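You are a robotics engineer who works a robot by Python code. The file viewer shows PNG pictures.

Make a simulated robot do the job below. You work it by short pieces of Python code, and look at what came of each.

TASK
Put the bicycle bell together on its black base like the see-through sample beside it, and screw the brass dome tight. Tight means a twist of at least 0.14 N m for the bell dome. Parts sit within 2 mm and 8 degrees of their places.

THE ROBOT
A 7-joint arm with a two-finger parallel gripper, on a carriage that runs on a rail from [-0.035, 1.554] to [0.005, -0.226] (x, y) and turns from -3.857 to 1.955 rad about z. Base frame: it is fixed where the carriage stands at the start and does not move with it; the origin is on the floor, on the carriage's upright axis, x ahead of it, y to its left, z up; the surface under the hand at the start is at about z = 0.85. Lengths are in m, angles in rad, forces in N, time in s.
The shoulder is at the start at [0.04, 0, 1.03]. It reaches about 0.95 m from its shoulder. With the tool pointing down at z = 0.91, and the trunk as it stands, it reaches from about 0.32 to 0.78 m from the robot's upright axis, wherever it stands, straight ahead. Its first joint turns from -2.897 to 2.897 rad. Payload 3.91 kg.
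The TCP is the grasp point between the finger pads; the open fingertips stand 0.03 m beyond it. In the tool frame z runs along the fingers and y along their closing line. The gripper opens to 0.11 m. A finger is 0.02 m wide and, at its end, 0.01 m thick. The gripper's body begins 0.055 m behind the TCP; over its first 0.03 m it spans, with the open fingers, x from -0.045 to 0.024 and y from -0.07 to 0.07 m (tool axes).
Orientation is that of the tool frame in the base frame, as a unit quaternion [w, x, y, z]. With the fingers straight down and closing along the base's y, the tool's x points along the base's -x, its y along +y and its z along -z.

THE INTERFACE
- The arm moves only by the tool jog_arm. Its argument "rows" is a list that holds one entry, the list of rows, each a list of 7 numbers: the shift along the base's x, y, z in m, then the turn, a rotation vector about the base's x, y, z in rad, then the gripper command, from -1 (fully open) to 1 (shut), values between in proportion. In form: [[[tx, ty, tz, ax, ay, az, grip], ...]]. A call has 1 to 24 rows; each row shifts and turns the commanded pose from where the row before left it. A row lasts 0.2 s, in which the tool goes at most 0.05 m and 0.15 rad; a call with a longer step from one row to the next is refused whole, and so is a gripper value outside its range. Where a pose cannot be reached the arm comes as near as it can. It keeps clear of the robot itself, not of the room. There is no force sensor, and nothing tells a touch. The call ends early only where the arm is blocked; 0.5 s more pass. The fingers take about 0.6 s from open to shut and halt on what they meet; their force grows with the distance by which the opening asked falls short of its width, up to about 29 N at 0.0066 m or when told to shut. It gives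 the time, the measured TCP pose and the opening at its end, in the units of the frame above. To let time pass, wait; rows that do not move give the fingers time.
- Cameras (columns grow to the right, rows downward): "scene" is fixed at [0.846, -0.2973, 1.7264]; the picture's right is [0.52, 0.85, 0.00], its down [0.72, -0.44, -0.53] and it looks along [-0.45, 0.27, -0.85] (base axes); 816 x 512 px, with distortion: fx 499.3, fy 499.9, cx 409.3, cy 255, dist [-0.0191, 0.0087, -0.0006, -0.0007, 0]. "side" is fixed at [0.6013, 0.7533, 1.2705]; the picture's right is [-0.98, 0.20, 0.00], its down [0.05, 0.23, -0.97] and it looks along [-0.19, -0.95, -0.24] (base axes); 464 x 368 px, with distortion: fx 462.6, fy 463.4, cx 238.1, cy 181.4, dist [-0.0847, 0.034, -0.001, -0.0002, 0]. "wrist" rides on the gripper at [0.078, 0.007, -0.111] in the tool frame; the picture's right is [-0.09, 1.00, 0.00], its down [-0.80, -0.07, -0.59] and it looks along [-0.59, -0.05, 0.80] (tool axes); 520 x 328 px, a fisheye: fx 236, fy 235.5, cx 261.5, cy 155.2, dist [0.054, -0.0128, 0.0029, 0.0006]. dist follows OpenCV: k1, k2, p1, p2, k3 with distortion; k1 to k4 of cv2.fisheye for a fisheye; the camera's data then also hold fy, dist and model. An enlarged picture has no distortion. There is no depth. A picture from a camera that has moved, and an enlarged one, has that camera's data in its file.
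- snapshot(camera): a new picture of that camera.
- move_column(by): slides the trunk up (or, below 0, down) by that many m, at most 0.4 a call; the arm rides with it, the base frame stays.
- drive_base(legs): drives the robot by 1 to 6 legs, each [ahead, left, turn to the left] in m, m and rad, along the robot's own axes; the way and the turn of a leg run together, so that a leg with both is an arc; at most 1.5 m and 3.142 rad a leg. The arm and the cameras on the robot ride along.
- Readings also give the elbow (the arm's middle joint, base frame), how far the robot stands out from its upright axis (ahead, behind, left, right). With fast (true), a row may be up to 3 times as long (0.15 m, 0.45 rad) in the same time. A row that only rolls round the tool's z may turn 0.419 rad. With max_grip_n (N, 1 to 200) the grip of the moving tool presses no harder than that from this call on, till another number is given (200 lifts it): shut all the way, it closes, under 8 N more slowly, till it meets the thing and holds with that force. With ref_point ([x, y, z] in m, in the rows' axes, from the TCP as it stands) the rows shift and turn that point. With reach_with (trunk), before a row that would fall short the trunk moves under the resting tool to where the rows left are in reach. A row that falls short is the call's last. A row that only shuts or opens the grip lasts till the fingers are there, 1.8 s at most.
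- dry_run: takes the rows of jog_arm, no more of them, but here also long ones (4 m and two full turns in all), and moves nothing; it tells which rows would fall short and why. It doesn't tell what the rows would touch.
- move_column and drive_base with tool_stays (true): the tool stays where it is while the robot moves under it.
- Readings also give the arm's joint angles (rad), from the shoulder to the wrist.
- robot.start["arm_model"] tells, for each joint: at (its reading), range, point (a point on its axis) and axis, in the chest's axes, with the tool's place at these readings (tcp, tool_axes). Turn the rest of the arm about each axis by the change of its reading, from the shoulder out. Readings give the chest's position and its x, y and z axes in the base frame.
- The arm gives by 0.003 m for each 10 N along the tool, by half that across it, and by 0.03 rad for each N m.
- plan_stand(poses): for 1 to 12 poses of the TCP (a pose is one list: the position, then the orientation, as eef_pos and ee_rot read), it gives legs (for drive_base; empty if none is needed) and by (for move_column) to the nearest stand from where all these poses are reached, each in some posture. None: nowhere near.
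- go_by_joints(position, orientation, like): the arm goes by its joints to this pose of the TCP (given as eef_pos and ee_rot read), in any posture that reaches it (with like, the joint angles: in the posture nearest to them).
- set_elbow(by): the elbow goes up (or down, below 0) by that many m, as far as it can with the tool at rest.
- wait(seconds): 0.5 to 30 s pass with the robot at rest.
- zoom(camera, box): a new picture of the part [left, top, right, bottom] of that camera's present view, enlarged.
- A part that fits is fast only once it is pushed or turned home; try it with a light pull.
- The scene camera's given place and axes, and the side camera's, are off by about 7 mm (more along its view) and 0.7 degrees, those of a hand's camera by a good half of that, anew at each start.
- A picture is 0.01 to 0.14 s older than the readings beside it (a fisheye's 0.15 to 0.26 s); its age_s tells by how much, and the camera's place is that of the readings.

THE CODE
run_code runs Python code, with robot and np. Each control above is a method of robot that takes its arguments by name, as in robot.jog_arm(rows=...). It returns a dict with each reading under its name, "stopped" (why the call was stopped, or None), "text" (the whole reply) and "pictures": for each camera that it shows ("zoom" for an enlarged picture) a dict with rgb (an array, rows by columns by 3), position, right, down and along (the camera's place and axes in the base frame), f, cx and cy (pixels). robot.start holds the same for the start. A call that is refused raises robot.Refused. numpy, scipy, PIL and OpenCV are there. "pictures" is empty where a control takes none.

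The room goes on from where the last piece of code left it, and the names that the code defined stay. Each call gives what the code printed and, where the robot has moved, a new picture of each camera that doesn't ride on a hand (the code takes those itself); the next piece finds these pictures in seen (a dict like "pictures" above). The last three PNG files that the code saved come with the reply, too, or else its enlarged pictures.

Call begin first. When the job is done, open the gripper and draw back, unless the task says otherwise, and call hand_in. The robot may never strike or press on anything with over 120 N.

Request:
begin()

```text
The code runs in /workdir/runs/start0.
time: 0.0
eef_pos: [0.4109, 0.1704, 1.2302]
ee_rot: [0.001, 0.0, 1.0, 0.001]
width: 0.11
joint angles: [-0.483, 0.026, -0.054, 1.578, 0.002, 1.538, 0.429]
elbow: [0.0831, 0.0193, 1.4085]
trunk travel left (down, up): [-0.475, 0.115]
robot x, y, heading: [0.0001, -0.0007, -0.001]
stands out: [0.463, 0.209, 1.766, 0.438]
chest position: [-0.0008, -0.0006, 1.0292]
chest axes: [[1.0, 0.0, 0.0], [0.0, 1.0, 0.0], [0.0, 0.0, 1.0]]
at 0 s; pictures: scene, side
```

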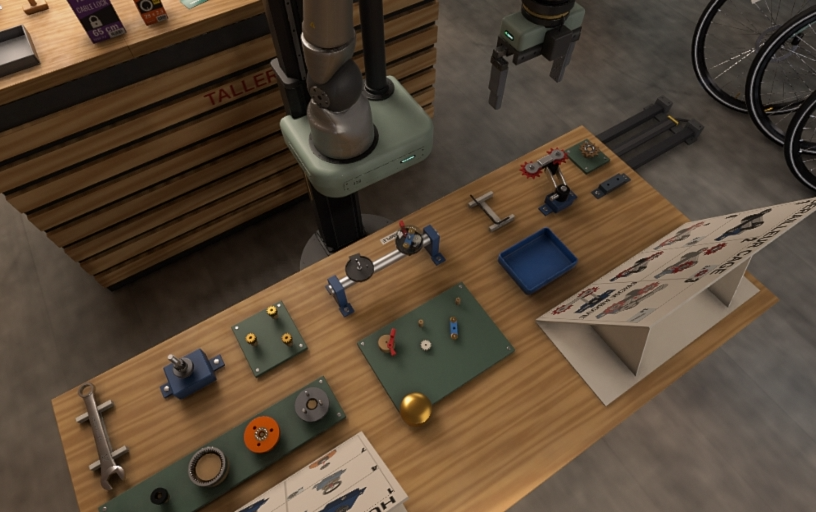

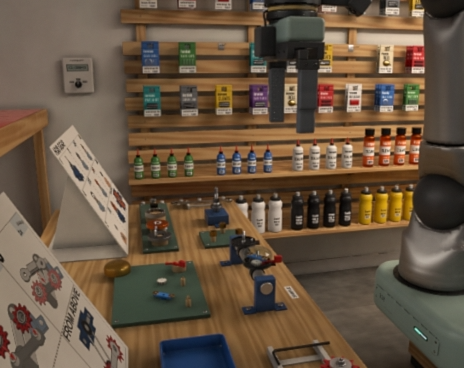

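```python
from PIL import Image
print(robot.start.keys())
print(robot.start['arm_model'])
def save(p,name):
    Image.fromarray(np.asarray(p['rgb']).astype(np.uint8)).save(name)
r=robot.zoom(camera='scene',box=[320,200,456,320]); z1=r['pictures']['zoom']; save(z1,'z1.png'); print(r['text'])
r=robot.zoom(camera='scene',box=[350,280,520,435]); z2=r['pictures']['zoom']; save(z2,'z2.png')
r=robot.snapshot(camera='wrist'); w=r['pictures']['wrist']; save(w,'w.png'); print(r['text']); print({k:v for k,v in w.items() if k!='rgb'})
print({k:v for k,v in z1.items() if k!='rgb'}, z1['rgb'].shape)
```

```text
dict_keys(['stopped', 'text', 'time', 'eef_pos', 'ee_rot', 'width', 'joint angles', 'elbow', 'trunk travel left (down, up)', 'robot x, y, heading', 'stands out', 'chest position', 'chest axes', 'pictures', 'arm_model'])
{'at': [-0.48398, 0.02601, -0.05463, 1.57848, 0.0014, 1.53711, 0.42935], 'range': [[-2.86234, 2.86234], [-1.46608, 2.05949], [-2.56563, 2.56563], [0.03491, 2.56563], [-2.86234, 2.86234], [-2.00713, 2.00713], [-3.00197, 3.00197]], 'point': [[0.04, 0.0, -0.16], [0.04, 0.0, 0.0], [0.0426, 0.0014, 0.114], [0.0831, 0.0203, 0.3789], [0.1889, 0.0688, 0.4128], [0.4114, 0.1707, 0.4046], [0.4114, 0.1707, 0.3346]], 'axis': [[0.0, 0.0, -1.0], [-0.4654, 0.8851, 0.0], [0.023, 0.0121, 0.9997], [-0.4164, 0.9092, -0.0014], [0.9087, 0.4161, -0.0336], [-0.4163, 0.9092, -0.0001], [0.0001, 0.0, -1.0]], 'slides': [False, False, False, False, False, False, False], 'tcp': [0.4114, 0.1707, 0.1996], 'tool_axes': [[-1.0, -0.0001, -0.0001], [-0.0001, 1.0, 0.0], [0.0001, 0.0, -1.0]]}
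4.25 times; it has an f, cx and cy of its own
taken
{'position': array([0.3331, 0.1777, 1.3427]), 'right': array([8.730e-02, 9.962e-01, 2.000e-04]), 'down': array([ 0.8011, -0.0703,  0.5944]), 'along': array([ 0.5921, -0.0518, -0.8042]), 'f': 236.0, 'cx': 261.5, 'cy': 155.2, 'fy': 235.5, 'dist': array([ 0.054 , -0.0128,  0.0029,  0.0006]), 'model': 'fisheye', 'age_s': 0.158}
{'position': array([ 0.846 , -0.2973,  1.7264]), 'right': array([0.5188, 0.8549, 0.    ]), 'down': array([ 0.725 , -0.4399, -0.5299]), 'along': array([-0.453 ,  0.2749, -0.8481]), 'f': 2123.8, 'cx': 498.7, 'cy': 233.5, 'age_s': 0.098} (510, 816, 3)
at 0 s; pictures: z1.png, z2.png, w.png
```

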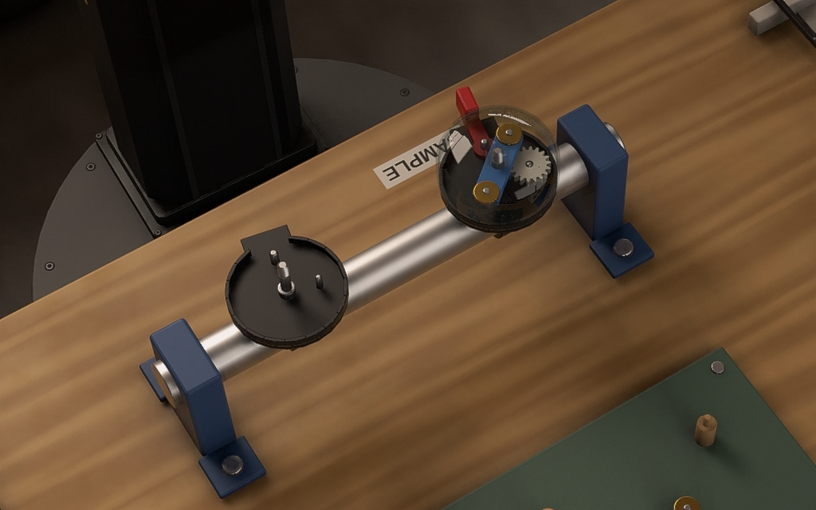

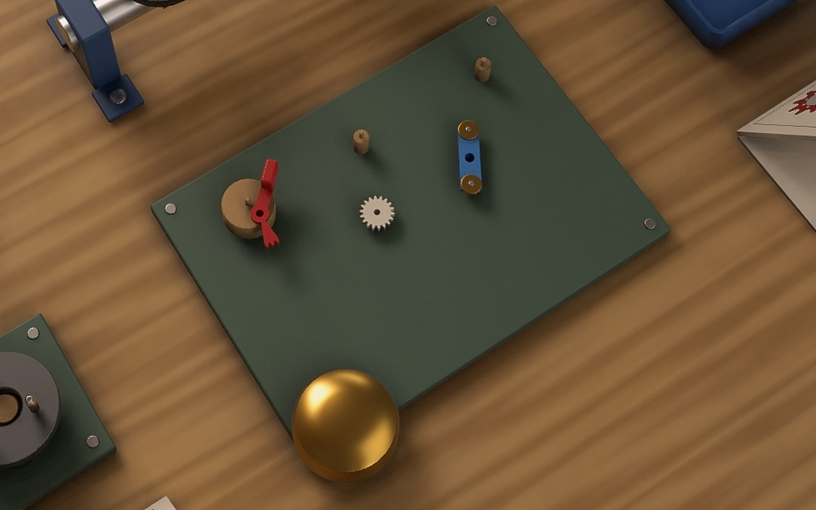

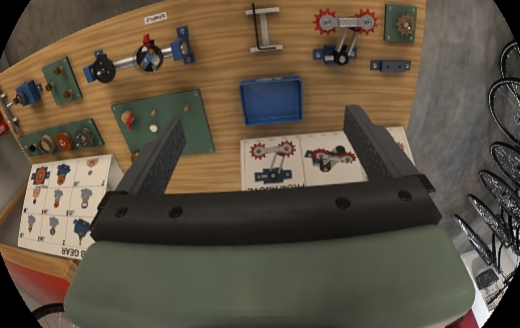

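```python
def zoom(cam,box,name):
    r=robot.zoom(camera=cam,box=box); p=r['pictures']['zoom']; save(p,name); return p
zs=zoom('scene',[385,212,437,264],'z1.png')
zb=zoom('scene',[336,240,388,292],'z2.png')
zp=zoom('scene',[368,310,470,372],'z3.png')
```

```text
at 0 s; pictures: z1.png, z2.png, z3.png
```

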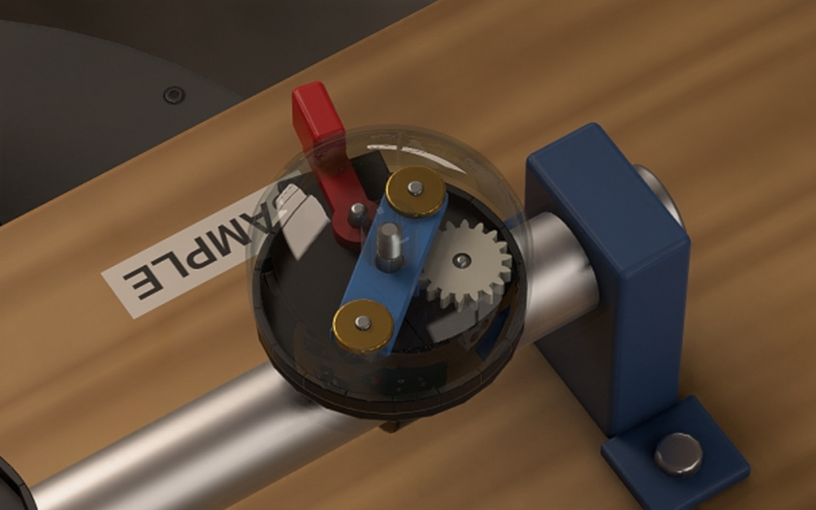

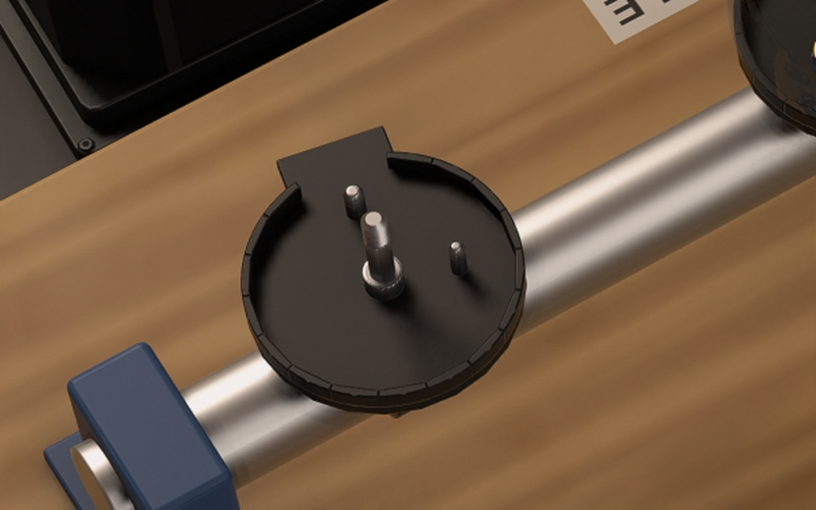

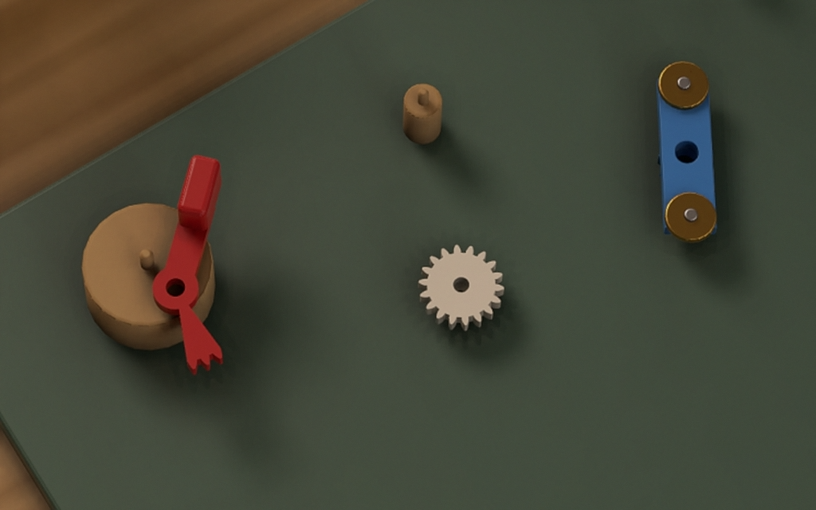

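```python
s1=zoom('side',[215,225,295,289],'z1.png')
s2=zoom('side',[135,252,215,316],'z2.png')
s3=zoom('side',[90,240,170,304],'z3.png')
```

```text
at 0 s; pictures: z1.png, z2.png, z3.png
```

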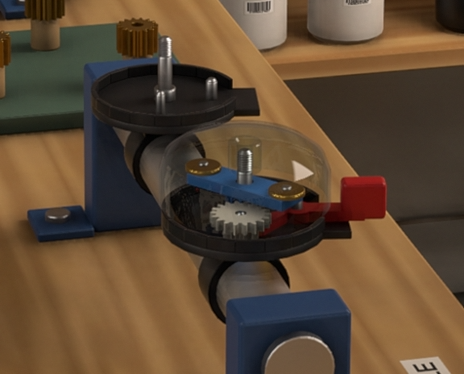

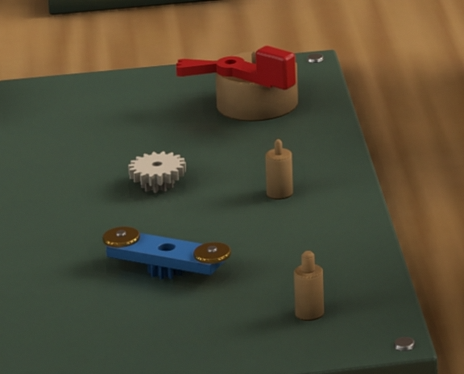

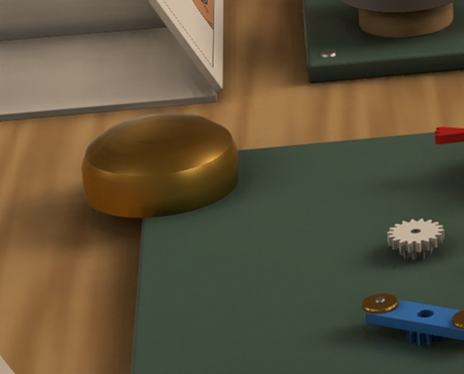

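```python
import cv2
from scipy.spatial.transform import Rotation as Rot
np.set_printoptions(precision=4,suppress=True,linewidth=160)
def ray(p,u,v):
    d=(u-p['cx'])/p['f']*np.array(p['right'])+(v-p['cy'])/p.get('fy',p['f'])*np.array(p['down'])+np.array(p['along'])
    return np.array(p['position'],float), d/np.linalg.norm(d)
def tri(rays):
    A=np.zeros((3,3));b=np.zeros(3)
    for o,d in rays:
        M=np.eye(3)-np.outer(d,d);A+=M;b+=M@o
    x=np.linalg.solve(A,b)
    return x,[float(np.round(np.linalg.norm(np.cross(x-o,d)),4)) for o,d in rays]
def onz(p,u,v,z):
    o,d=ray(p,u,v);return o+d*(z-o[2])/d[2]
print('post top',tri([ray(zb,373,218),ray(s1,165,39)]))
print('lever pin',tri([ray(zb,352,191),ray(s1,212,79)]))
print('gear pin',tri([ray(zb,456,246),ray(s1,161,91)]))
print('sample post top',tri([ray(zs,387,229),ray(s1,245,151)]))
print('sample gear',tri([ray(zs,462,260),ray(s1,241,213)]))
print('lever hole',tri([ray(zp,176,287),ray(s2,231,61)]))
print('gear hole',tri([ray(zp,461,284),ray(s2,157,163)]))
print('rotor hole',tri([ray(zp,686,151),ray(s2,166,247)]))
print('peg',tri([ray(zp,423,93),ray(s2,278,141)]))
print('dome',tri([ray(z2,346,421),ray(s3,160,150)]))
print({k:v for k,v in s1.items() if k!='rgb'})
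```

```text
post top (array([ 0.4032, -0.1324,  0.9444]), [0.0085, 0.0085])
lever pin (array([ 0.3866, -0.1297,  0.9288]), [0.0083, 0.0083])
gear pin (array([ 0.4078, -0.1188,  0.9297]), [0.0081, 0.0081])
sample post top (array([ 0.4004, -0.0235,  0.945 ]), [0.0083, 0.0083])
sample gear (array([ 0.4052, -0.0094,  0.9299]), [0.0081, 0.0081])
lever hole (array([ 0.5467, -0.1509,  0.8782]), [0.0079, 0.0079])
gear hole (array([ 0.576 , -0.0931,  0.8679]), [0.0079, 0.0079])
rotor hole (array([ 0.5755, -0.031 ,  0.8682]), [0.008, 0.008])
peg (array([ 0.5356, -0.0786,  0.8793]), [0.0079, 0.0079])
dome (array([ 0.6653, -0.1681,  0.872 ]), [0.0076, 0.0076])
{'position': array([0.6013, 0.7533, 1.2705]), 'right': array([-0.9801,  0.1983,  0.    ]), 'down': array([ 0.0474,  0.2345, -0.971 ]), 'along': array([-0.1926, -0.9517, -0.2392]), 'f': 2666.5, 'cx': 133.7, 'cy': -250.5, 'age_s': 0.066}
at 0 s; pictures: none, as the robot has not moved
```

```python
sc=robot.start['pictures']['scene']; sd=robot.start['pictures']['side']
print({k:v for k,v in sc.items() if k!='rgb'})
for n,uv in dict(sign1a=(538,321),sign1b=(607,404),sign2a=(362,432),sign2b=(408,497),tray=(530,296),matA=(359,344),matB=(460,284),matC=(514,350),tabEdge=(300,271)).items():
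    print(n,onz(sc,*uv,0.85))
print('sign1 top',tri([ray(sc,650,326),ray(sd,2,192)]))
for k in ['time','eef_pos','ee_rot','width','joint angles','elbow']: print(k,repr(robot.start[k]))
print(repr(w['position']),w['position'].tolist(),w['right'].tolist())
r=robot.zoom(camera='wrist',box=[80,20,210,102]); p=r['pictures']['zoom']; save(p,'z1.png'); print(r['text']); print({k:v for k,v in p.items() if k!='rgb'},p['rgb'].shape)
```

```text
{'position': array([ 0.846 , -0.2973,  1.7264]), 'right': array([0.5188, 0.8549, 0.    ]), 'down': array([ 0.725 , -0.4399, -0.5299]), 'along': array([-0.453 ,  0.2749, -0.8481]), 'f': 499.3, 'cx': 409.3, 'cy': 255.0, 'fy': 499.9, 'dist': array([-0.0191,  0.0087, -0.0006, -0.0007,  0.    ]), 'model': 'radial', 'age_s': 0.098}
sign1a [0.6326 0.12   0.85  ]
sign1b [0.8186 0.1228 0.85  ]
sign2a [ 0.6383 -0.265   0.85  ]
sign2b [ 0.764  -0.2499  0.85  ]
tray [0.5824 0.1406 0.85  ]
matA [ 0.4962 -0.1946  0.85  ]
matB [0.4887 0.038  0.85  ]
matC [0.6553 0.045  0.85  ]
tabEdge [ 0.2955 -0.2227  0.85  ]
sign1 top (array([0.7836, 0.1194, 1.1123]), [0.0043, 0.0043])
time 0.0
eef_pos [0.4109, 0.1704, 1.2302]
ee_rot [0.001, 0.0, 1.0, 0.001]
width 0.11
joint angles [-0.483, 0.026, -0.054, 1.578, 0.002, 1.538, 0.429]
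elbow [0.0831, 0.0193, 1.4085]
array([0.3331, 0.1777, 1.3427]) [0.3331, 0.1777, 1.3427] [0.0873, 0.9962, 0.0002]
2.63 times; it has an f, cx and cy of its own
{'position': array([0.3331, 0.1777, 1.3427]), 'right': array([0.0873, 0.9962, 0.0002]), 'down': array([ 0.8011, -0.0703,  0.5944]), 'along': array([ 0.5921, -0.0518, -0.8042]), 'f': 621.5, 'cx': 659.3, 'cy': 578.1, 'age_s': 0.158} (520, 520, 3)
at 0 s; pictures: z1.png
```

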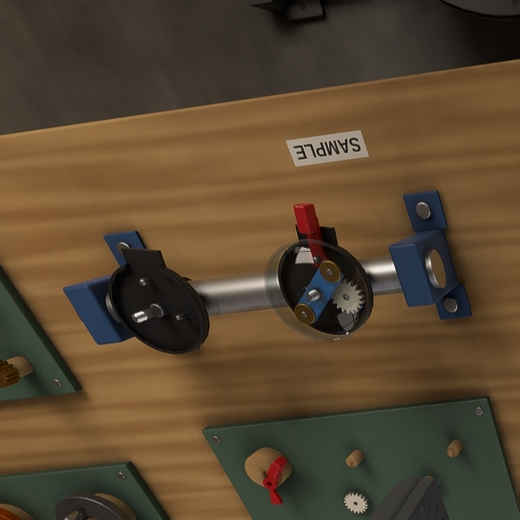

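```python
R0=np.diag([-1.,1.,-1.])
def Rz(a): return Rot.from_rotvec([0,0,a]).as_matrix()
def Rv(v): return Rot.from_rotvec(v).as_matrix()
def Ryaw(deg): return Rz(np.radians(deg))@R0
def q2R(q): return Rot.from_quat([q[1],q[2],q[3],q[0]]).as_matrix()
def R2q(R):
    q=Rot.from_matrix(R).as_quat(); return [q[3],q[0],q[1],q[2]]
S=dict(p=np.array(robot.start['eef_pos'],float),R=q2R(robot.start['ee_rot']),g=-1.0,last=robot.start)
def w2g(wd): return float(np.clip(1-2*wd/0.11,-1,1))
def jog(rows,quiet=False,**kw):
    out=None
    for i in range(0,len(rows),24):
        ch=[[float(x) for x in r] for r in rows[i:i+24]]
        out=robot.jog_arm(rows=[ch],**kw)
        for r in ch:
            S['p']=S['p']+np.array(r[:3]); S['R']=Rv(r[3:6])@S['R']; S['g']=r[6]
        S['last']=out
        if out['stopped']:
            print('STOPPED',out['stopped'],out['text']); break
    if not quiet: rep()
    return out
def meas():
    o=S['last']; return np.array(o['eef_pos']),q2R(o['ee_rot'])
def rep():
    o=S['last']; p,R=meas()
    print('t',o['time'],'pos',p,'err mm',np.round((p-S['p'])*1000,2),'rot err mrad',np.round(Rot.from_matrix(R@S['R'].T).as_rotvec()*1000,1),'w',o['width'],'q',o['joint angles'])
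def mkrows(p=None,R=None,g=None,step=0.03,astep=0.12,p0=None,Rs=None):
    p0=S['p'] if p0 is None else p0; Rs=S['R'] if Rs is None else Rs
    p=p0 if p is None else np.array(p,float); R=Rs if R is None else R; g=S['g'] if g is None else g
    d=p-p0; a=Rot.from_matrix(R@Rs.T).as_rotvec()
    n=int(max(1,np.ceil(np.linalg.norm(d)/step-1e-9),np.ceil(np.linalg.norm(a)/astep-1e-9)))
    return [list(d/n)+list(a/n)+[g] for _ in range(n)]
def goto(p=None,R=None,g=None,step=0.03,astep=0.12,quiet=False,**kw):
    return jog(mkrows(p,R,g,step,astep),quiet=quiet,**kw)
def wsnap(name=None):
    r=robot.snapshot(camera='wrist'); p=r['pictures']['wrist']
    if name: save(p,name)
    return p
o=goto([0.41,-0.08,1.23],Ryaw(0))
print(o['text']); print(o['pictures'].keys())
o=goto([0.44,-0.08,1.04],Ryaw(0))
w=wsnap('w.png'); print({k:v for k,v in w.items() if k!='rgb'})
```

```text
t 2.3 pos [ 0.4114 -0.0793  1.228 ] err mm [ 1.4  0.7 -2. ] rot err mrad [ 2. -2.  0.] w 0.11 q [-0.178, -0.056, -0.37, 1.665, -0.019, 1.529, -0.19]
time: 2.3
eef_pos: [0.4114, -0.0793, 1.228]
ee_rot: [0.001, 0.0, 1.0, 0.001]
width: 0.11
joint angles: [-0.178, -0.056, -0.37, 1.665, -0.019, 1.529, -0.19]
elbow: [0.0562, -0.0105, 1.4124]
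joints allow a turn about the tool's z of: [3.142, -2.793]
trunk travel left (down, up): [-0.475, 0.115]
robot x, y, heading: [-0.0, -0.0007, -0.001]
stands out: [0.456, 0.209, 1.766, 0.438]
chest position: [-0.0008, -0.0005, 1.0292]
chest axes: [[1.0, 0.0, -0.0001], [0.0, 1.0, -0.0001], [0.0001, 0.0001, 1.0]]
dict_keys([])
t 4.2 pos [ 0.441  -0.0796  1.0399] err mm [ 1.   0.4 -0.1] rot err mrad [ 2.  0. -0.] w 0.11 q [-0.143, 0.129, -0.367, 2.007, 0.054, 1.016, -0.25]
{'position': array([ 0.3624, -0.0731,  1.1527]), 'right': array([ 0.0888,  0.996 , -0.0006]), 'down': array([ 0.8015, -0.0711,  0.5939]), 'along': array([ 0.5915, -0.0531, -0.8046]), 'f': 236.0, 'cx': 261.5, 'cy': 155.2, 'fy': 235.5, 'dist': array([ 0.054 , -0.0128,  0.0029,  0.0006]), 'model': 'fisheye', 'age_s': 0.175}
at 4 s; pictures: scene, side, w.png
```

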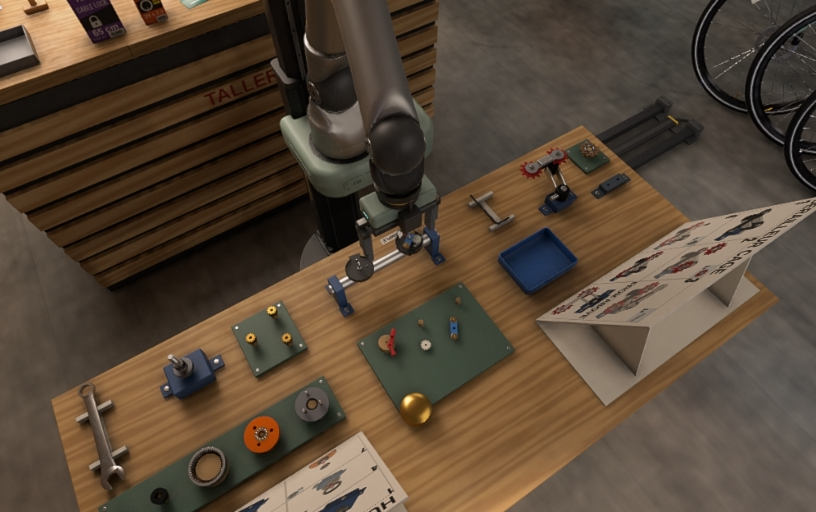

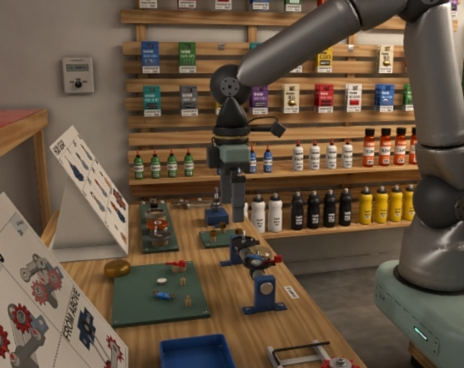

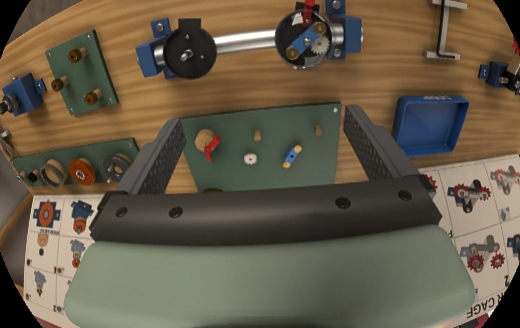

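```python
def proj(p,X):
    X=np.asarray(X,float); d=X-np.array(p['position'])
    x=d@np.array(p['right']); y=d@np.array(p['down']); z=d@np.array(p['along'])
    if p.get('model')=='fisheye':
        r=np.hypot(x,y); th=np.arctan2(r,z); k=p['dist']
        td=th*(1+k[0]*th**2+k[1]*th**4+k[2]*th**6+k[3]*th**8)
        return np.stack([p['cx']+p['f']*td*x/r,p['cy']+p['fy']*td*y/r],-1)
    return np.stack([p['cx']+p['f']*x/z,p['cy']+p.get('fy',p['f'])*y/z],-1)
def wz(X,half=30,name=None,w=None):
    w=wsnap() if w is None else w
    u,v=proj(w,X)
    u=np.clip(u,half,520-half); v=np.clip(v,half,328-half)
    r=robot.zoom(camera='wrist',box=[int(round(u-half)),int(round(v-half)),int(round(u+half)),int(round(v+half))]); p=r['pictures']['zoom']
    if name: save(p,name)
    return p
a=wz([0.402,-0.024,0.93],40,'z1.png',w); b=wz([0.403,-0.132,0.93],40,'z2.png',w); c=wz([0.56,-0.09,0.87],60,'z3.png',w)
for p in (a,b,c): print(p['f'],p['cx'],p['cy'],p['rgb'].shape,p['position'],p['along'])
```

```text
1120.4 -56.7 873.2 (520, 520, 3) [ 0.3624 -0.0731  1.1527] [ 0.5915 -0.0531 -0.8046]
1169.4 595.4 830.2 (520, 520, 3) [ 0.3624 -0.0731  1.1527] [ 0.5915 -0.0531 -0.8046]
981.4 257.8 283.3 (520, 520, 3) [ 0.3624 -0.0731  1.1527] [ 0.5915 -0.0531 -0.8046]
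at 4 s; pictures: z1.png, z2.png, z3.png
```

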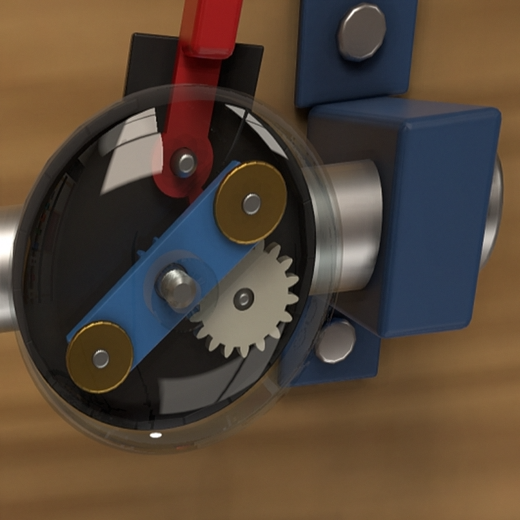

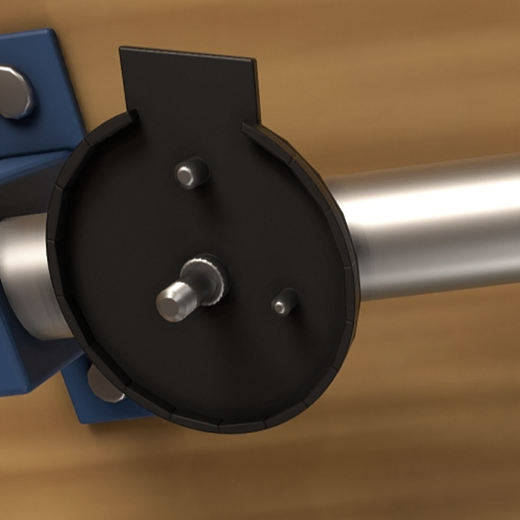

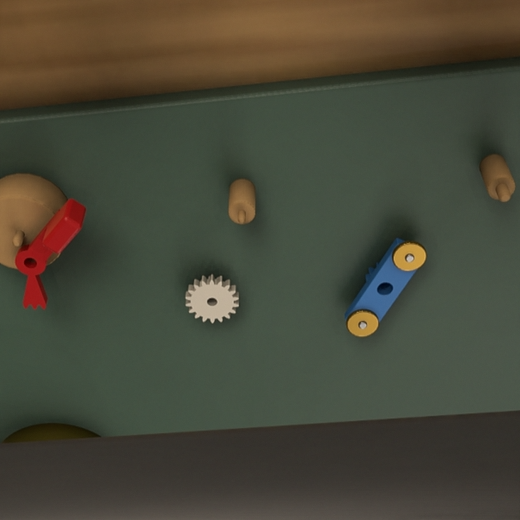

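```python
import pickle
views=[]
targets=dict(base=[0.400,-0.13,0.93],samp=[0.40,-0.022,0.93],label=[0.355,-0.03,0.85],lever=[0.547,-0.15,0.878],gear=[0.576,-0.093,0.868],rotor=[0.576,-0.031,0.868])
targets['label']=onz(a,0,0,0.85).tolist() if False else onz(sc,391,239,0.85).tolist()
print(targets['label'])
def visible(w,X):
    u,v=proj(w,X)
    if v<12 or u<50 or u>470: return False
    if v<95: return True
    return 195<u<335 and v<178
def collect(tag,tg=None,half=30):
    w=wsnap(); o=S['last']; d=dict(tag=tag,w=w,p=np.array(o['eef_pos']),q=o['ee_rot'],cmd=(S['p'].copy(),S['R'].copy()),z={})
    for n,X in (tg or targets).items():
        if visible(w,X): d['z'][n]=wz(X,half,None,w)
    views.append(d); print(tag,list(d['z'].keys())); return d
collect('v0')
poses=[([0.41,-0.13,1.02],Ryaw(0)),([0.41,-0.03,1.02],Ryaw(0)),([0.44,-0.11,1.03],Ryaw(45)),([0.48,-0.10,1.02],Ryaw(90)),([0.52,-0.09,1.03],Ryaw(135)),([0.48,-0.10,1.06],Ryaw(70)),([0.45,-0.05,1.03],Ryaw(-45)),([0.48,-0.05,1.02],Ryaw(-90)),([0.52,-0.06,1.03],Ryaw(-135))]
for i,(p,R) in enumerate(poses):
    goto(p,R); robot.wait(seconds=0.5); collect('v%d'%(i+1))
wsnap('w.png')
```

```text
[0.3238132069465952, -0.025623308467400963, 0.85]
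v0 ['base', 'samp', 'lever', 'gear', 'rotor']
t 5.2 pos [ 0.4113 -0.1283  1.0194] err mm [ 1.3  1.7 -0.6] rot err mrad [ 2. -2.  0.] w 0.11 q [-0.054, 0.115, -0.417, 2.086, 0.059, 0.951, -0.394]
v1 ['base', 'samp', 'lever', 'rotor']
t 7.0 pos [ 0.4101 -0.0298  1.0193] err mm [ 0.1  0.2 -0.7] rot err mrad [ 0. -2.  0.] w 0.11 q [-0.209, 0.056, -0.297, 2.15, 0.019, 0.937, -0.098]
v2 ['base', 'samp']
t 9.3 pos [ 0.4406 -0.1105  1.0312] err mm [ 0.6 -0.5  1.2] rot err mrad [-0.8  1.8 -1.4] w 0.11 q [-0.024, 0.155, -0.318, 2.002, 0.056, 0.995, -1.105]
v3 ['base', 'label', 'gear', 'rotor']
t 11.5 pos [ 0.4815 -0.0994  1.0202] err mm [1.5 0.6 0.2] rot err mrad [-2.8 -0.  -0. ] w 0.11 q [0.0, 0.251, -0.255, 1.902, 0.07, 0.995, -1.857]
v4 ['base', 'lever', 'gear']
t 13.9 pos [ 0.5199 -0.091   1.0317] err mm [-0.1 -1.   1.7] rot err mrad [-5.5  2.3 -2.3] w 0.11 q [0.098, 0.323, -0.105, 1.761, 0.033, 1.058, -2.571]
v5 ['label', 'lever', 'gear', 'rotor']
t 16.7 pos [ 0.4817 -0.0998  1.0588] err mm [ 1.7  0.2 -1.2] rot err mrad [-4.3 -7.9 -0.8] w 0.11 q [-0.01, 0.206, -0.265, 1.843, 0.056, 1.094, -1.496]
v6 ['base', 'label', 'lever', 'gear', 'rotor']
t 21.1 pos [ 0.4492 -0.0503  1.0282] err mm [-0.8 -0.3 -1.8] rot err mrad [ 1.1 -2.6 -0.5] w 0.11 q [-0.332, 0.161, -0.497, 2.011, 0.091, 0.991, 0.578]
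v7 ['samp', 'lever', 'gear']
t 23.4 pos [ 0.48   -0.052   1.0196] err mm [ 0.  -2.  -0.4] rot err mrad [ 0.   2.8 -2.8] w 0.11 q [-0.386, 0.265, -0.581, 1.927, 0.173, 1.002, 1.3]
v8 ['base', 'samp', 'label', 'lever', 'rotor']
t 25.6 pos [ 0.5199 -0.0612  1.0288] err mm [-0.1 -1.2 -1.2] rot err mrad [1.1 2.6 3.1] w 0.11 q [-0.436, 0.386, -0.705, 1.777, 0.279, 1.084, 1.988]
v9 ['lever', 'gear', 'rotor']
at 26 s; pictures: scene, side, w.png
```

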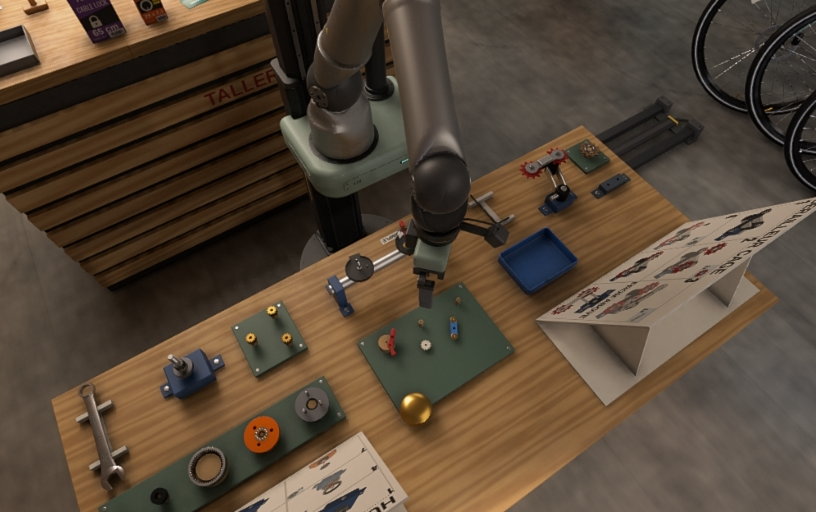

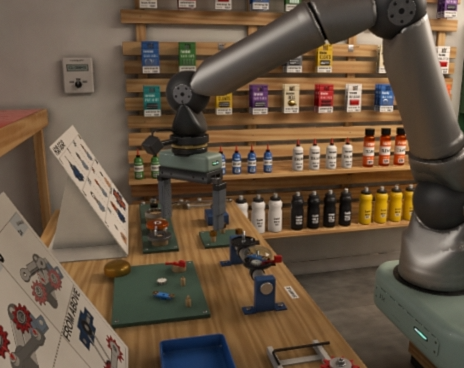

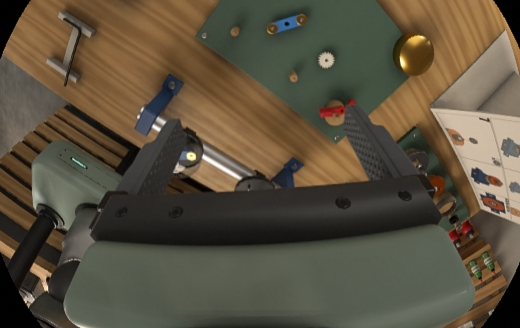

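```python
goto([0.48,-0.07,1.06],Ryaw(-60)); 
poses=[([0.46,-0.08,1.05],Rv([0,np.radians(20),0])@Ryaw(0)),
([0.53,-0.08,1.02],Rv([0,np.radians(22),0])@Ryaw(0)),
([0.38,-0.08,1.06],Rv([0,np.radians(-15),0])@Ryaw(0)),
([0.44,-0.14,1.05],Rv([np.radians(22),0,0])@Ryaw(0)),
([0.44,-0.01,1.05],Rv([np.radians(-22),0,0])@Ryaw(0)),
([0.53,-0.09,0.97],Ryaw(0))]
for i,(p,R) in enumerate(poses):
    if i==5: goto([0.53,-0.09,1.05],Ryaw(0))
    goto(p,R); robot.wait(seconds=0.5); collect('t%d'%i)
def rect(p,X,size=0.03,res=0.0001):
    n=int(round(size/res)); g=(np.arange(n)-(n-1)/2)*res
    # picture: right = +y, down = +x (as wrist camera at yaw 0)
    P=np.zeros((n,n,3)); P[...,0]=X[0]+g[:,None]; P[...,1]=X[1]+g[None,:]; P[...,2]=X[2]
    uv=proj(p,P).astype(np.float32)
    return cv2.remap(np.asarray(p['rgb']),uv[...,0],uv[...,1],cv2.INTER_CUBIC)
def mosaic(ims,cols,name,labels=None):
    h,wd=ims[0].shape[:2]; rows=(len(ims)+cols-1)//cols
    M=np.zeros((rows*h,cols*wd,3),np.uint8)
    for i,im in enumerate(ims):
        im=np.ascontiguousarray(im).copy()
        if labels: cv2.putText(im,str(labels[i]),(3,14),cv2.FONT_HERSHEY_SIMPLEX,0.5,(255,255,0),1)
        M[(i//cols)*h:(i//cols+1)*h,(i%cols)*wd:(i%cols+1)*wd]=im
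    Image.fromarray(M).save(name)
for n,f in (('gear','z1.png'),('base','z2.png'),('label','z3.png')):
    vs=[v for v in views if n in v['z']]
    mosaic([rect(v['z'][n],targets[n],0.06,0.00025) for v in vs],5,f,[v['tag'] for v in vs])
```

```text
t 28.7 pos [ 0.4796 -0.0718  1.0591] err mm [-0.4 -1.8 -0.9] rot err mrad [ 2.5 -3.7 -0. ] w 0.11 q [-0.278, 0.209, -0.499, 1.861, 0.115, 1.098, 0.78]
t 31.0 pos [ 0.4604 -0.0809  1.0495] err mm [ 0.4 -0.9 -0.5] rot err mrad [4.3 2.6 1.3] w 0.11 q [-0.143, 0.358, -0.386, 1.719, 0.051, 1.433, -0.262]
t0 ['base', 'samp', 'label']
t 32.6 pos [ 0.5312 -0.0799  1.0198] err mm [ 1.2  0.1 -0.2] rot err mrad [-1.6  2.6  2.3] w 0.11 q [-0.099, 0.583, -0.354, 1.463, 0.103, 1.506, -0.265]
t1 ['lever', 'gear', 'rotor']
t 34.7 pos [ 0.3813 -0.0798  1.0594] err mm [ 1.3  0.2 -0.6] rot err mrad [-4.   0.9 -0.5] w 0.11 q [-0.15, -0.192, -0.372, 2.29, -0.023, 0.773, -0.211]
t2 ['base', 'samp', 'lever', 'gear', 'rotor']
t 36.5 pos [ 0.4404 -0.1406  1.049 ] err mm [ 0.4 -0.6 -1. ] rot err mrad [ 0.2 -5.1  5.1] w 0.11 q [0.007, 0.274, -0.574, 1.869, 0.489, 1.299, -0.78]
t3 ['base', 'samp', 'lever', 'gear', 'rotor']
t 38.8 pos [ 0.4398 -0.0091  1.0484] err mm [-0.2  0.9 -1.6] rot err mrad [-4.5 -2.3 -1.6] w 0.11 q [-0.56, 0.129, -0.421, 2.028, -0.38, 1.079, 0.337]
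t4 ['base', 'samp', 'lever', 'gear', 'rotor']
t 40.7 pos [ 0.5293 -0.0905  1.0488] err mm [-0.7 -0.5 -1.2] rot err mrad [2. 4. 8.] w 0.11 q [-0.19, 0.36, -0.473, 1.695, 0.18, 1.134, -0.34]
t 41.8 pos [ 0.5301 -0.0902  0.969 ] err mm [ 0.1 -0.2 -1. ] rot err mrad [-0.  2.  8.] w 0.11 q [-0.161, 0.452, -0.436, 1.798, 0.23, 0.942, -0.38]
t5 ['lever', 'gear', 'rotor']
at 42 s; pictures: scene, side, z1.png, z2.png, z3.png
```

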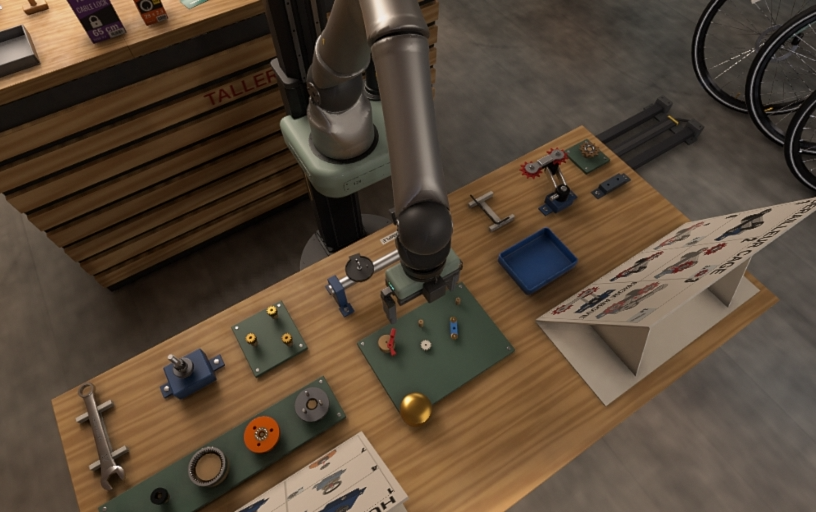

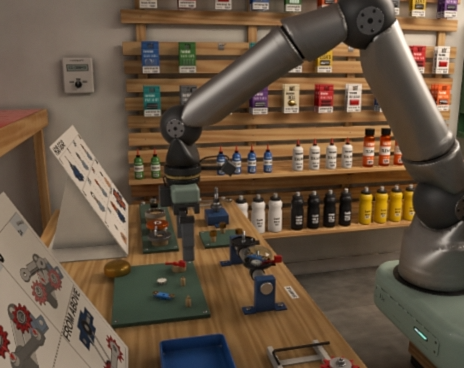

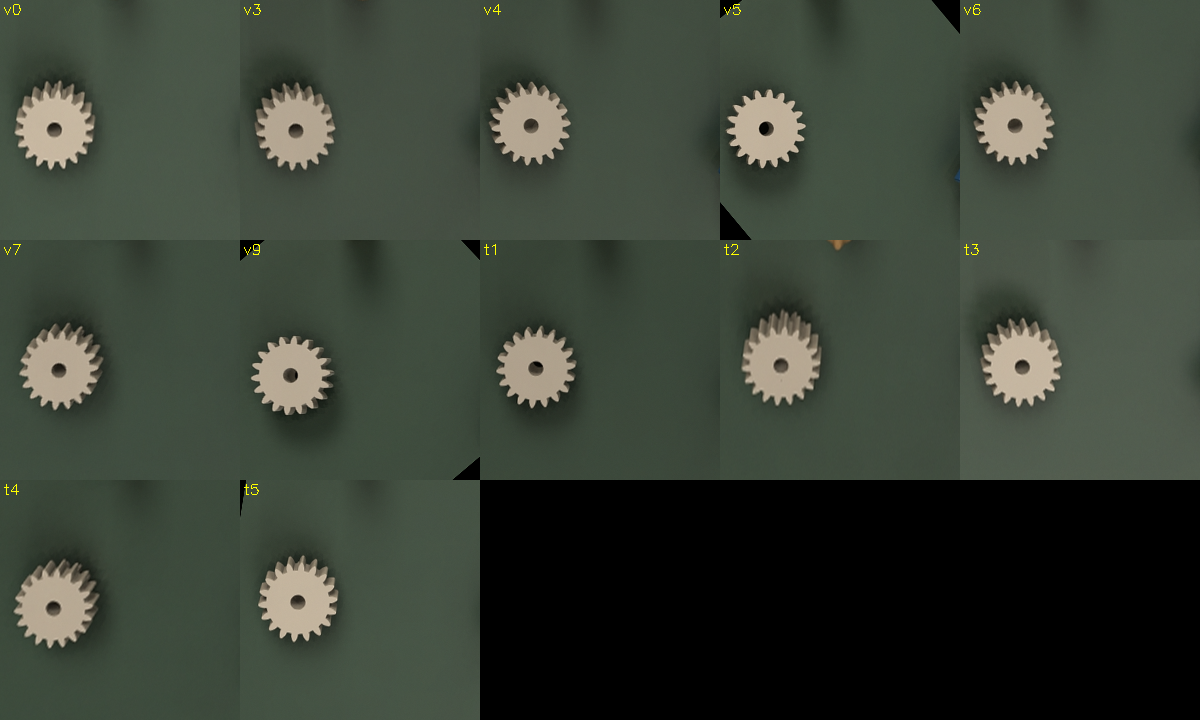

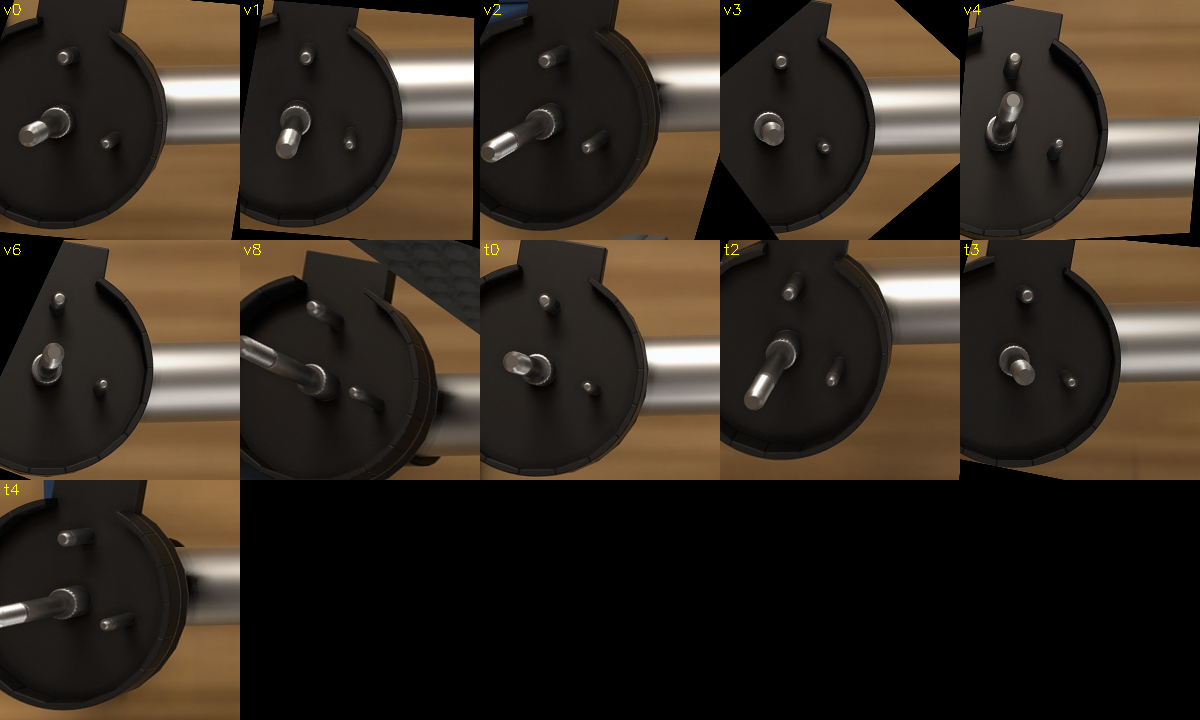

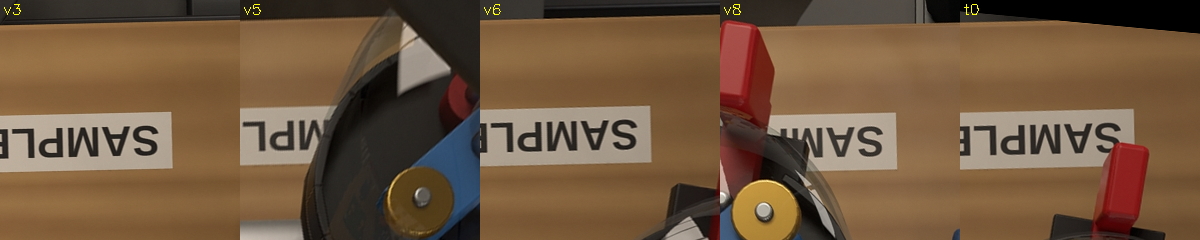

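```python
targets.update(base=[0.400,-0.146,0.93],samp=[0.40,-0.038,0.93],lever=[0.549,-0.167,0.878],gear=[0.578,-0.1096,0.868],rotor=[0.578,-0.047,0.868],label=[0.328,-0.038,0.85])
for n,f in (('lever','z1.png'),('rotor','z2.png'),('samp','z3.png')):
    vs=[v for v in views if n in v['z']]
    mosaic([rect(v['z'][n],targets[n],0.06,0.00025) for v in vs],5,f,[v['tag'] for v in vs])
```

```text
at 42 s; pictures: z1.png, z2.png, z3.png
```

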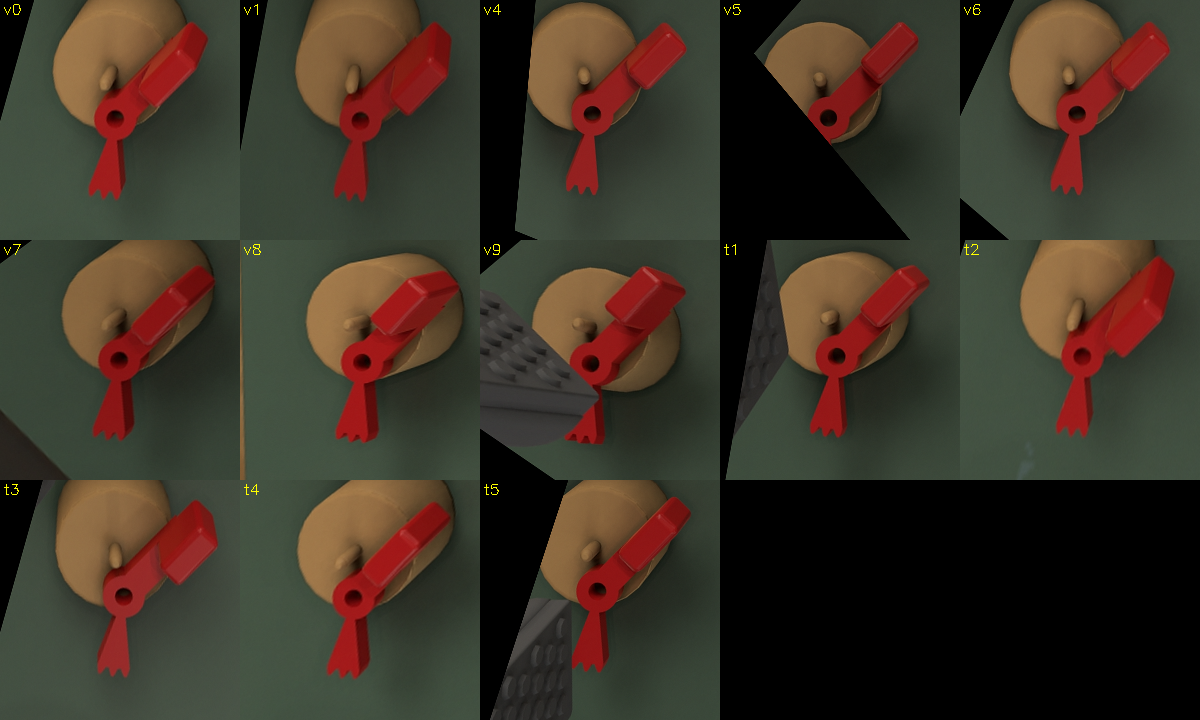

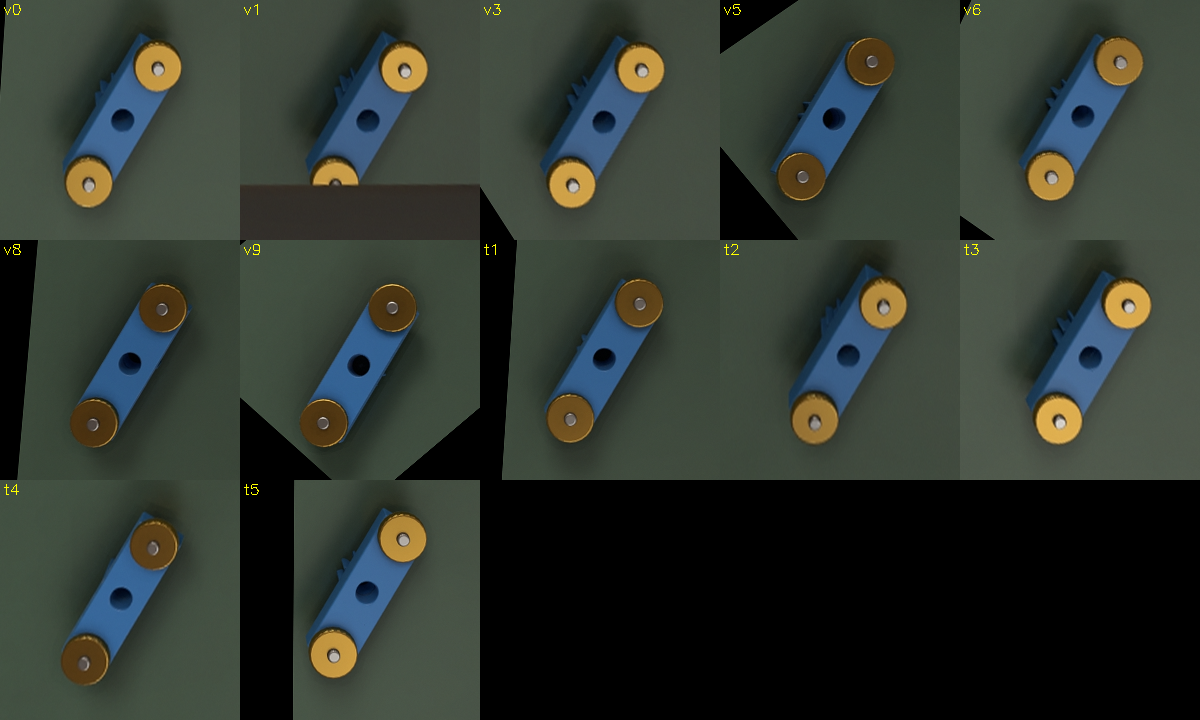

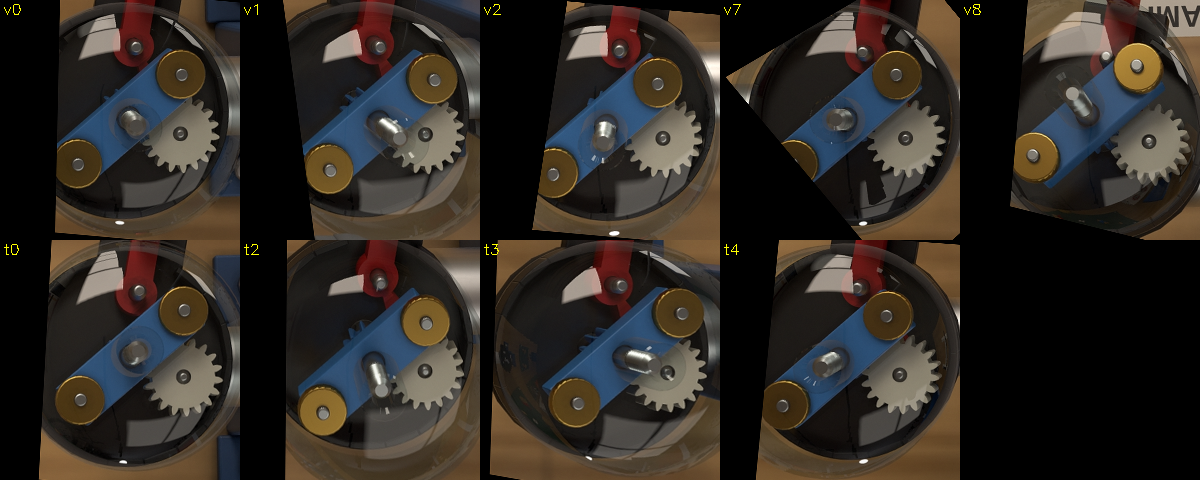

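```python
from scipy.optimize import least_squares
from scipy.ndimage import gaussian_filter, map_coordinates
D=dict(wrist=np.zeros(6),scene=np.zeros(6),side=np.zeros(6))
def camname(p):
    q=np.array(p['position'])
    if np.linalg.norm(q-[0.846,-0.2973,1.7264])<1e-3: return 'scene'
    if np.linalg.norm(q-[0.6013,0.7533,1.2705])<1e-3: return 'side'
    return 'wrist'
def camR(p):
    M=np.array([p['right'],p['down'],p['along']],float).T
    U,_,Vt=np.linalg.svd(M); return U@Vt
def corr(p,d=None,e=None):
    if p.get('corrected'): return p
    d=D[camname(p)] if d is None else d
    M=camR(p); q=dict(p); pos=np.array(p['position'])+M@d[:3]; M2=M@Rv(d[3:])
    if e is not None: pos=pos+e[:3]; M2=Rv(e[3:])@M2
    q['position']=pos; q['right'],q['down'],q['along']=M2.T; q['corrected']=True
    return q
def findcirc(p,X,r,pol,win=0.003,res=0.00005,ch=None,show=False,rfree=False):
    # pol=+1: dark inside
    size=2*(win+r)+0.002
    im=rect(p,X,size,res).astype(float); n=im.shape[0]
    g=im.mean(2) if ch is None else im@np.array(ch)
    g=gaussian_filter(np.sqrt(np.maximum(g,0)+4) if ch is None else g,0.00008/res)
    gy,gx=np.gradient(g)
    mag=np.hypot(gx,gy); cap=np.percentile(mag,97); s=np.minimum(1,cap/(mag+1e-9)); gx=gx*s; gy=gy*s
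    rp=r/res; k=int(rp+3); yy,xx=np.mgrid[-k:k+1,-k:k+1]; rr=np.hypot(xx,yy)+1e-9; ring=np.exp(-0.5*((rr-rp)/1.5)**2); ring/=ring.sum()
    sc_=pol*(cv2.filter2D(gx,-1,ring*xx/rr)+cv2.filter2D(gy,-1,ring*yy/rr))
    c=(n-1)/2; yy,xx=np.mgrid[:n,:n]; sc_[np.hypot(xx-c,yy-c)>win/res]=-1e9
    i,j=np.unravel_index(np.argmax(sc_),sc_.shape)
    from scipy.optimize import minimize
    th=np.linspace(0,2*np.pi,90,endpoint=False)
    def f(z):
        rq=z[2] if rfree else rp
        a=z[0]+rq*np.sin(th); b=z[1]+rq*np.cos(th)
        return -pol*np.mean(map_coordinates(gx,[a,b],order=1)*np.cos(th)+map_coordinates(gy,[a,b],order=1)*np.sin(th))
    z0=np.array([i,j,rp],float); o=minimize(f,z0,method='Nelder-Mead',options=dict(initial_simplex=np.vstack([z0,z0+np.eye(3)]),xatol=0.02,fatol=1e-6))
    z=o.x; P=np.array([X[0]+(z[0]-c)*res,X[1]+(z[1]-c)*res,X[2]])
    vis=im.astype(np.uint8).copy(); cv2.circle(vis,(int(round(z[1]*16)),int(round(z[0]*16))),int(round((z[2] if rfree else rp)*16)),(0,255,0),1,cv2.LINE_AA,4)
    return P,-o.fun/cap,(z[2]*res if rfree else r),vis
F=dict(gear=('gear',[0.578,-0.1096,0.868],0.0018,1),lever=('lever',[0.549,-0.168,0.878],0.0023,1),rotor=('rotor',[0.578,-0.047,0.868],0.0028,1),
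 lpin=('base',[0.3845,-0.1445,0.930],0.0011,-1),gpin=('base',[0.406,-0.134,0.930],0.0008,-1))
def detect(F,win,skip=()):
    obs=[];ims=[];lab=[]
    for n,(t,X,r,pol) in F.items():
        for i,v in enumerate(views):
            if t not in v['z'] or (n,v['tag']) in skip: continue
            pc=corr(v['z'][t]); P,s,rr,vis=findcirc(pc,X,r,pol,win,rfree=True)
            obs.append(dict(n=n,i=i,p=v['z'][t],uv=proj(pc,P),s=s,r=rr)); ims.append(cv2.resize(vis,(120,120),interpolation=cv2.INTER_AREA)); lab.append(n[:3]+' '+v['tag'])
    return obs,ims,lab
obs,ims,lab=detect(F,0.0045)
mosaic(ims,10,'z1.png',lab)
for n in F: print(n,np.round([o['r']*1000 for o in obs if o['n']==n],2),np.round([o['s'] for o in obs if o['n']==n],2))
```

```text
gear [1.87 1.87 1.86 1.82 1.84 1.84 1.82 1.86 1.84 1.86 1.84 1.85] [0.95 0.92 0.89 0.94 0.91 0.93 0.95 0.91 0.93 0.93 0.91 0.84]
lever [2.25 2.26 2.24 2.16 2.24 2.22 2.19 2.16 2.15 2.18 2.24 2.2  2.22] [0.86 0.88 0.89 0.96 0.9  0.86 0.9  0.96 0.85 0.92 0.96 0.88 0.8 ]
rotor [2.89 2.82 2.83 2.84 2.85 2.81 2.83 2.85 2.84 2.83 2.84 2.87] [0.93 0.95 0.94 0.98 0.94 0.94 0.98 0.97 0.92 0.94 0.9  0.92]
lpin [1.18 1.16 0.97 1.09 1.1  1.1  1.17 1.1  1.01 1.09 0.87] [0.51 0.52 0.64 0.54 0.94 0.83 0.69 0.83 0.64 0.56 0.67]
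gpin [0.98 0.97 0.87 1.   0.75 1.01 0.77 1.01 0.56 1.   0.76] [0.98 0.97 0.7  0.98 0.96 0.97 0.69 0.98 0.95 0.98 0.75]
at 42 s; pictures: z1.png
```

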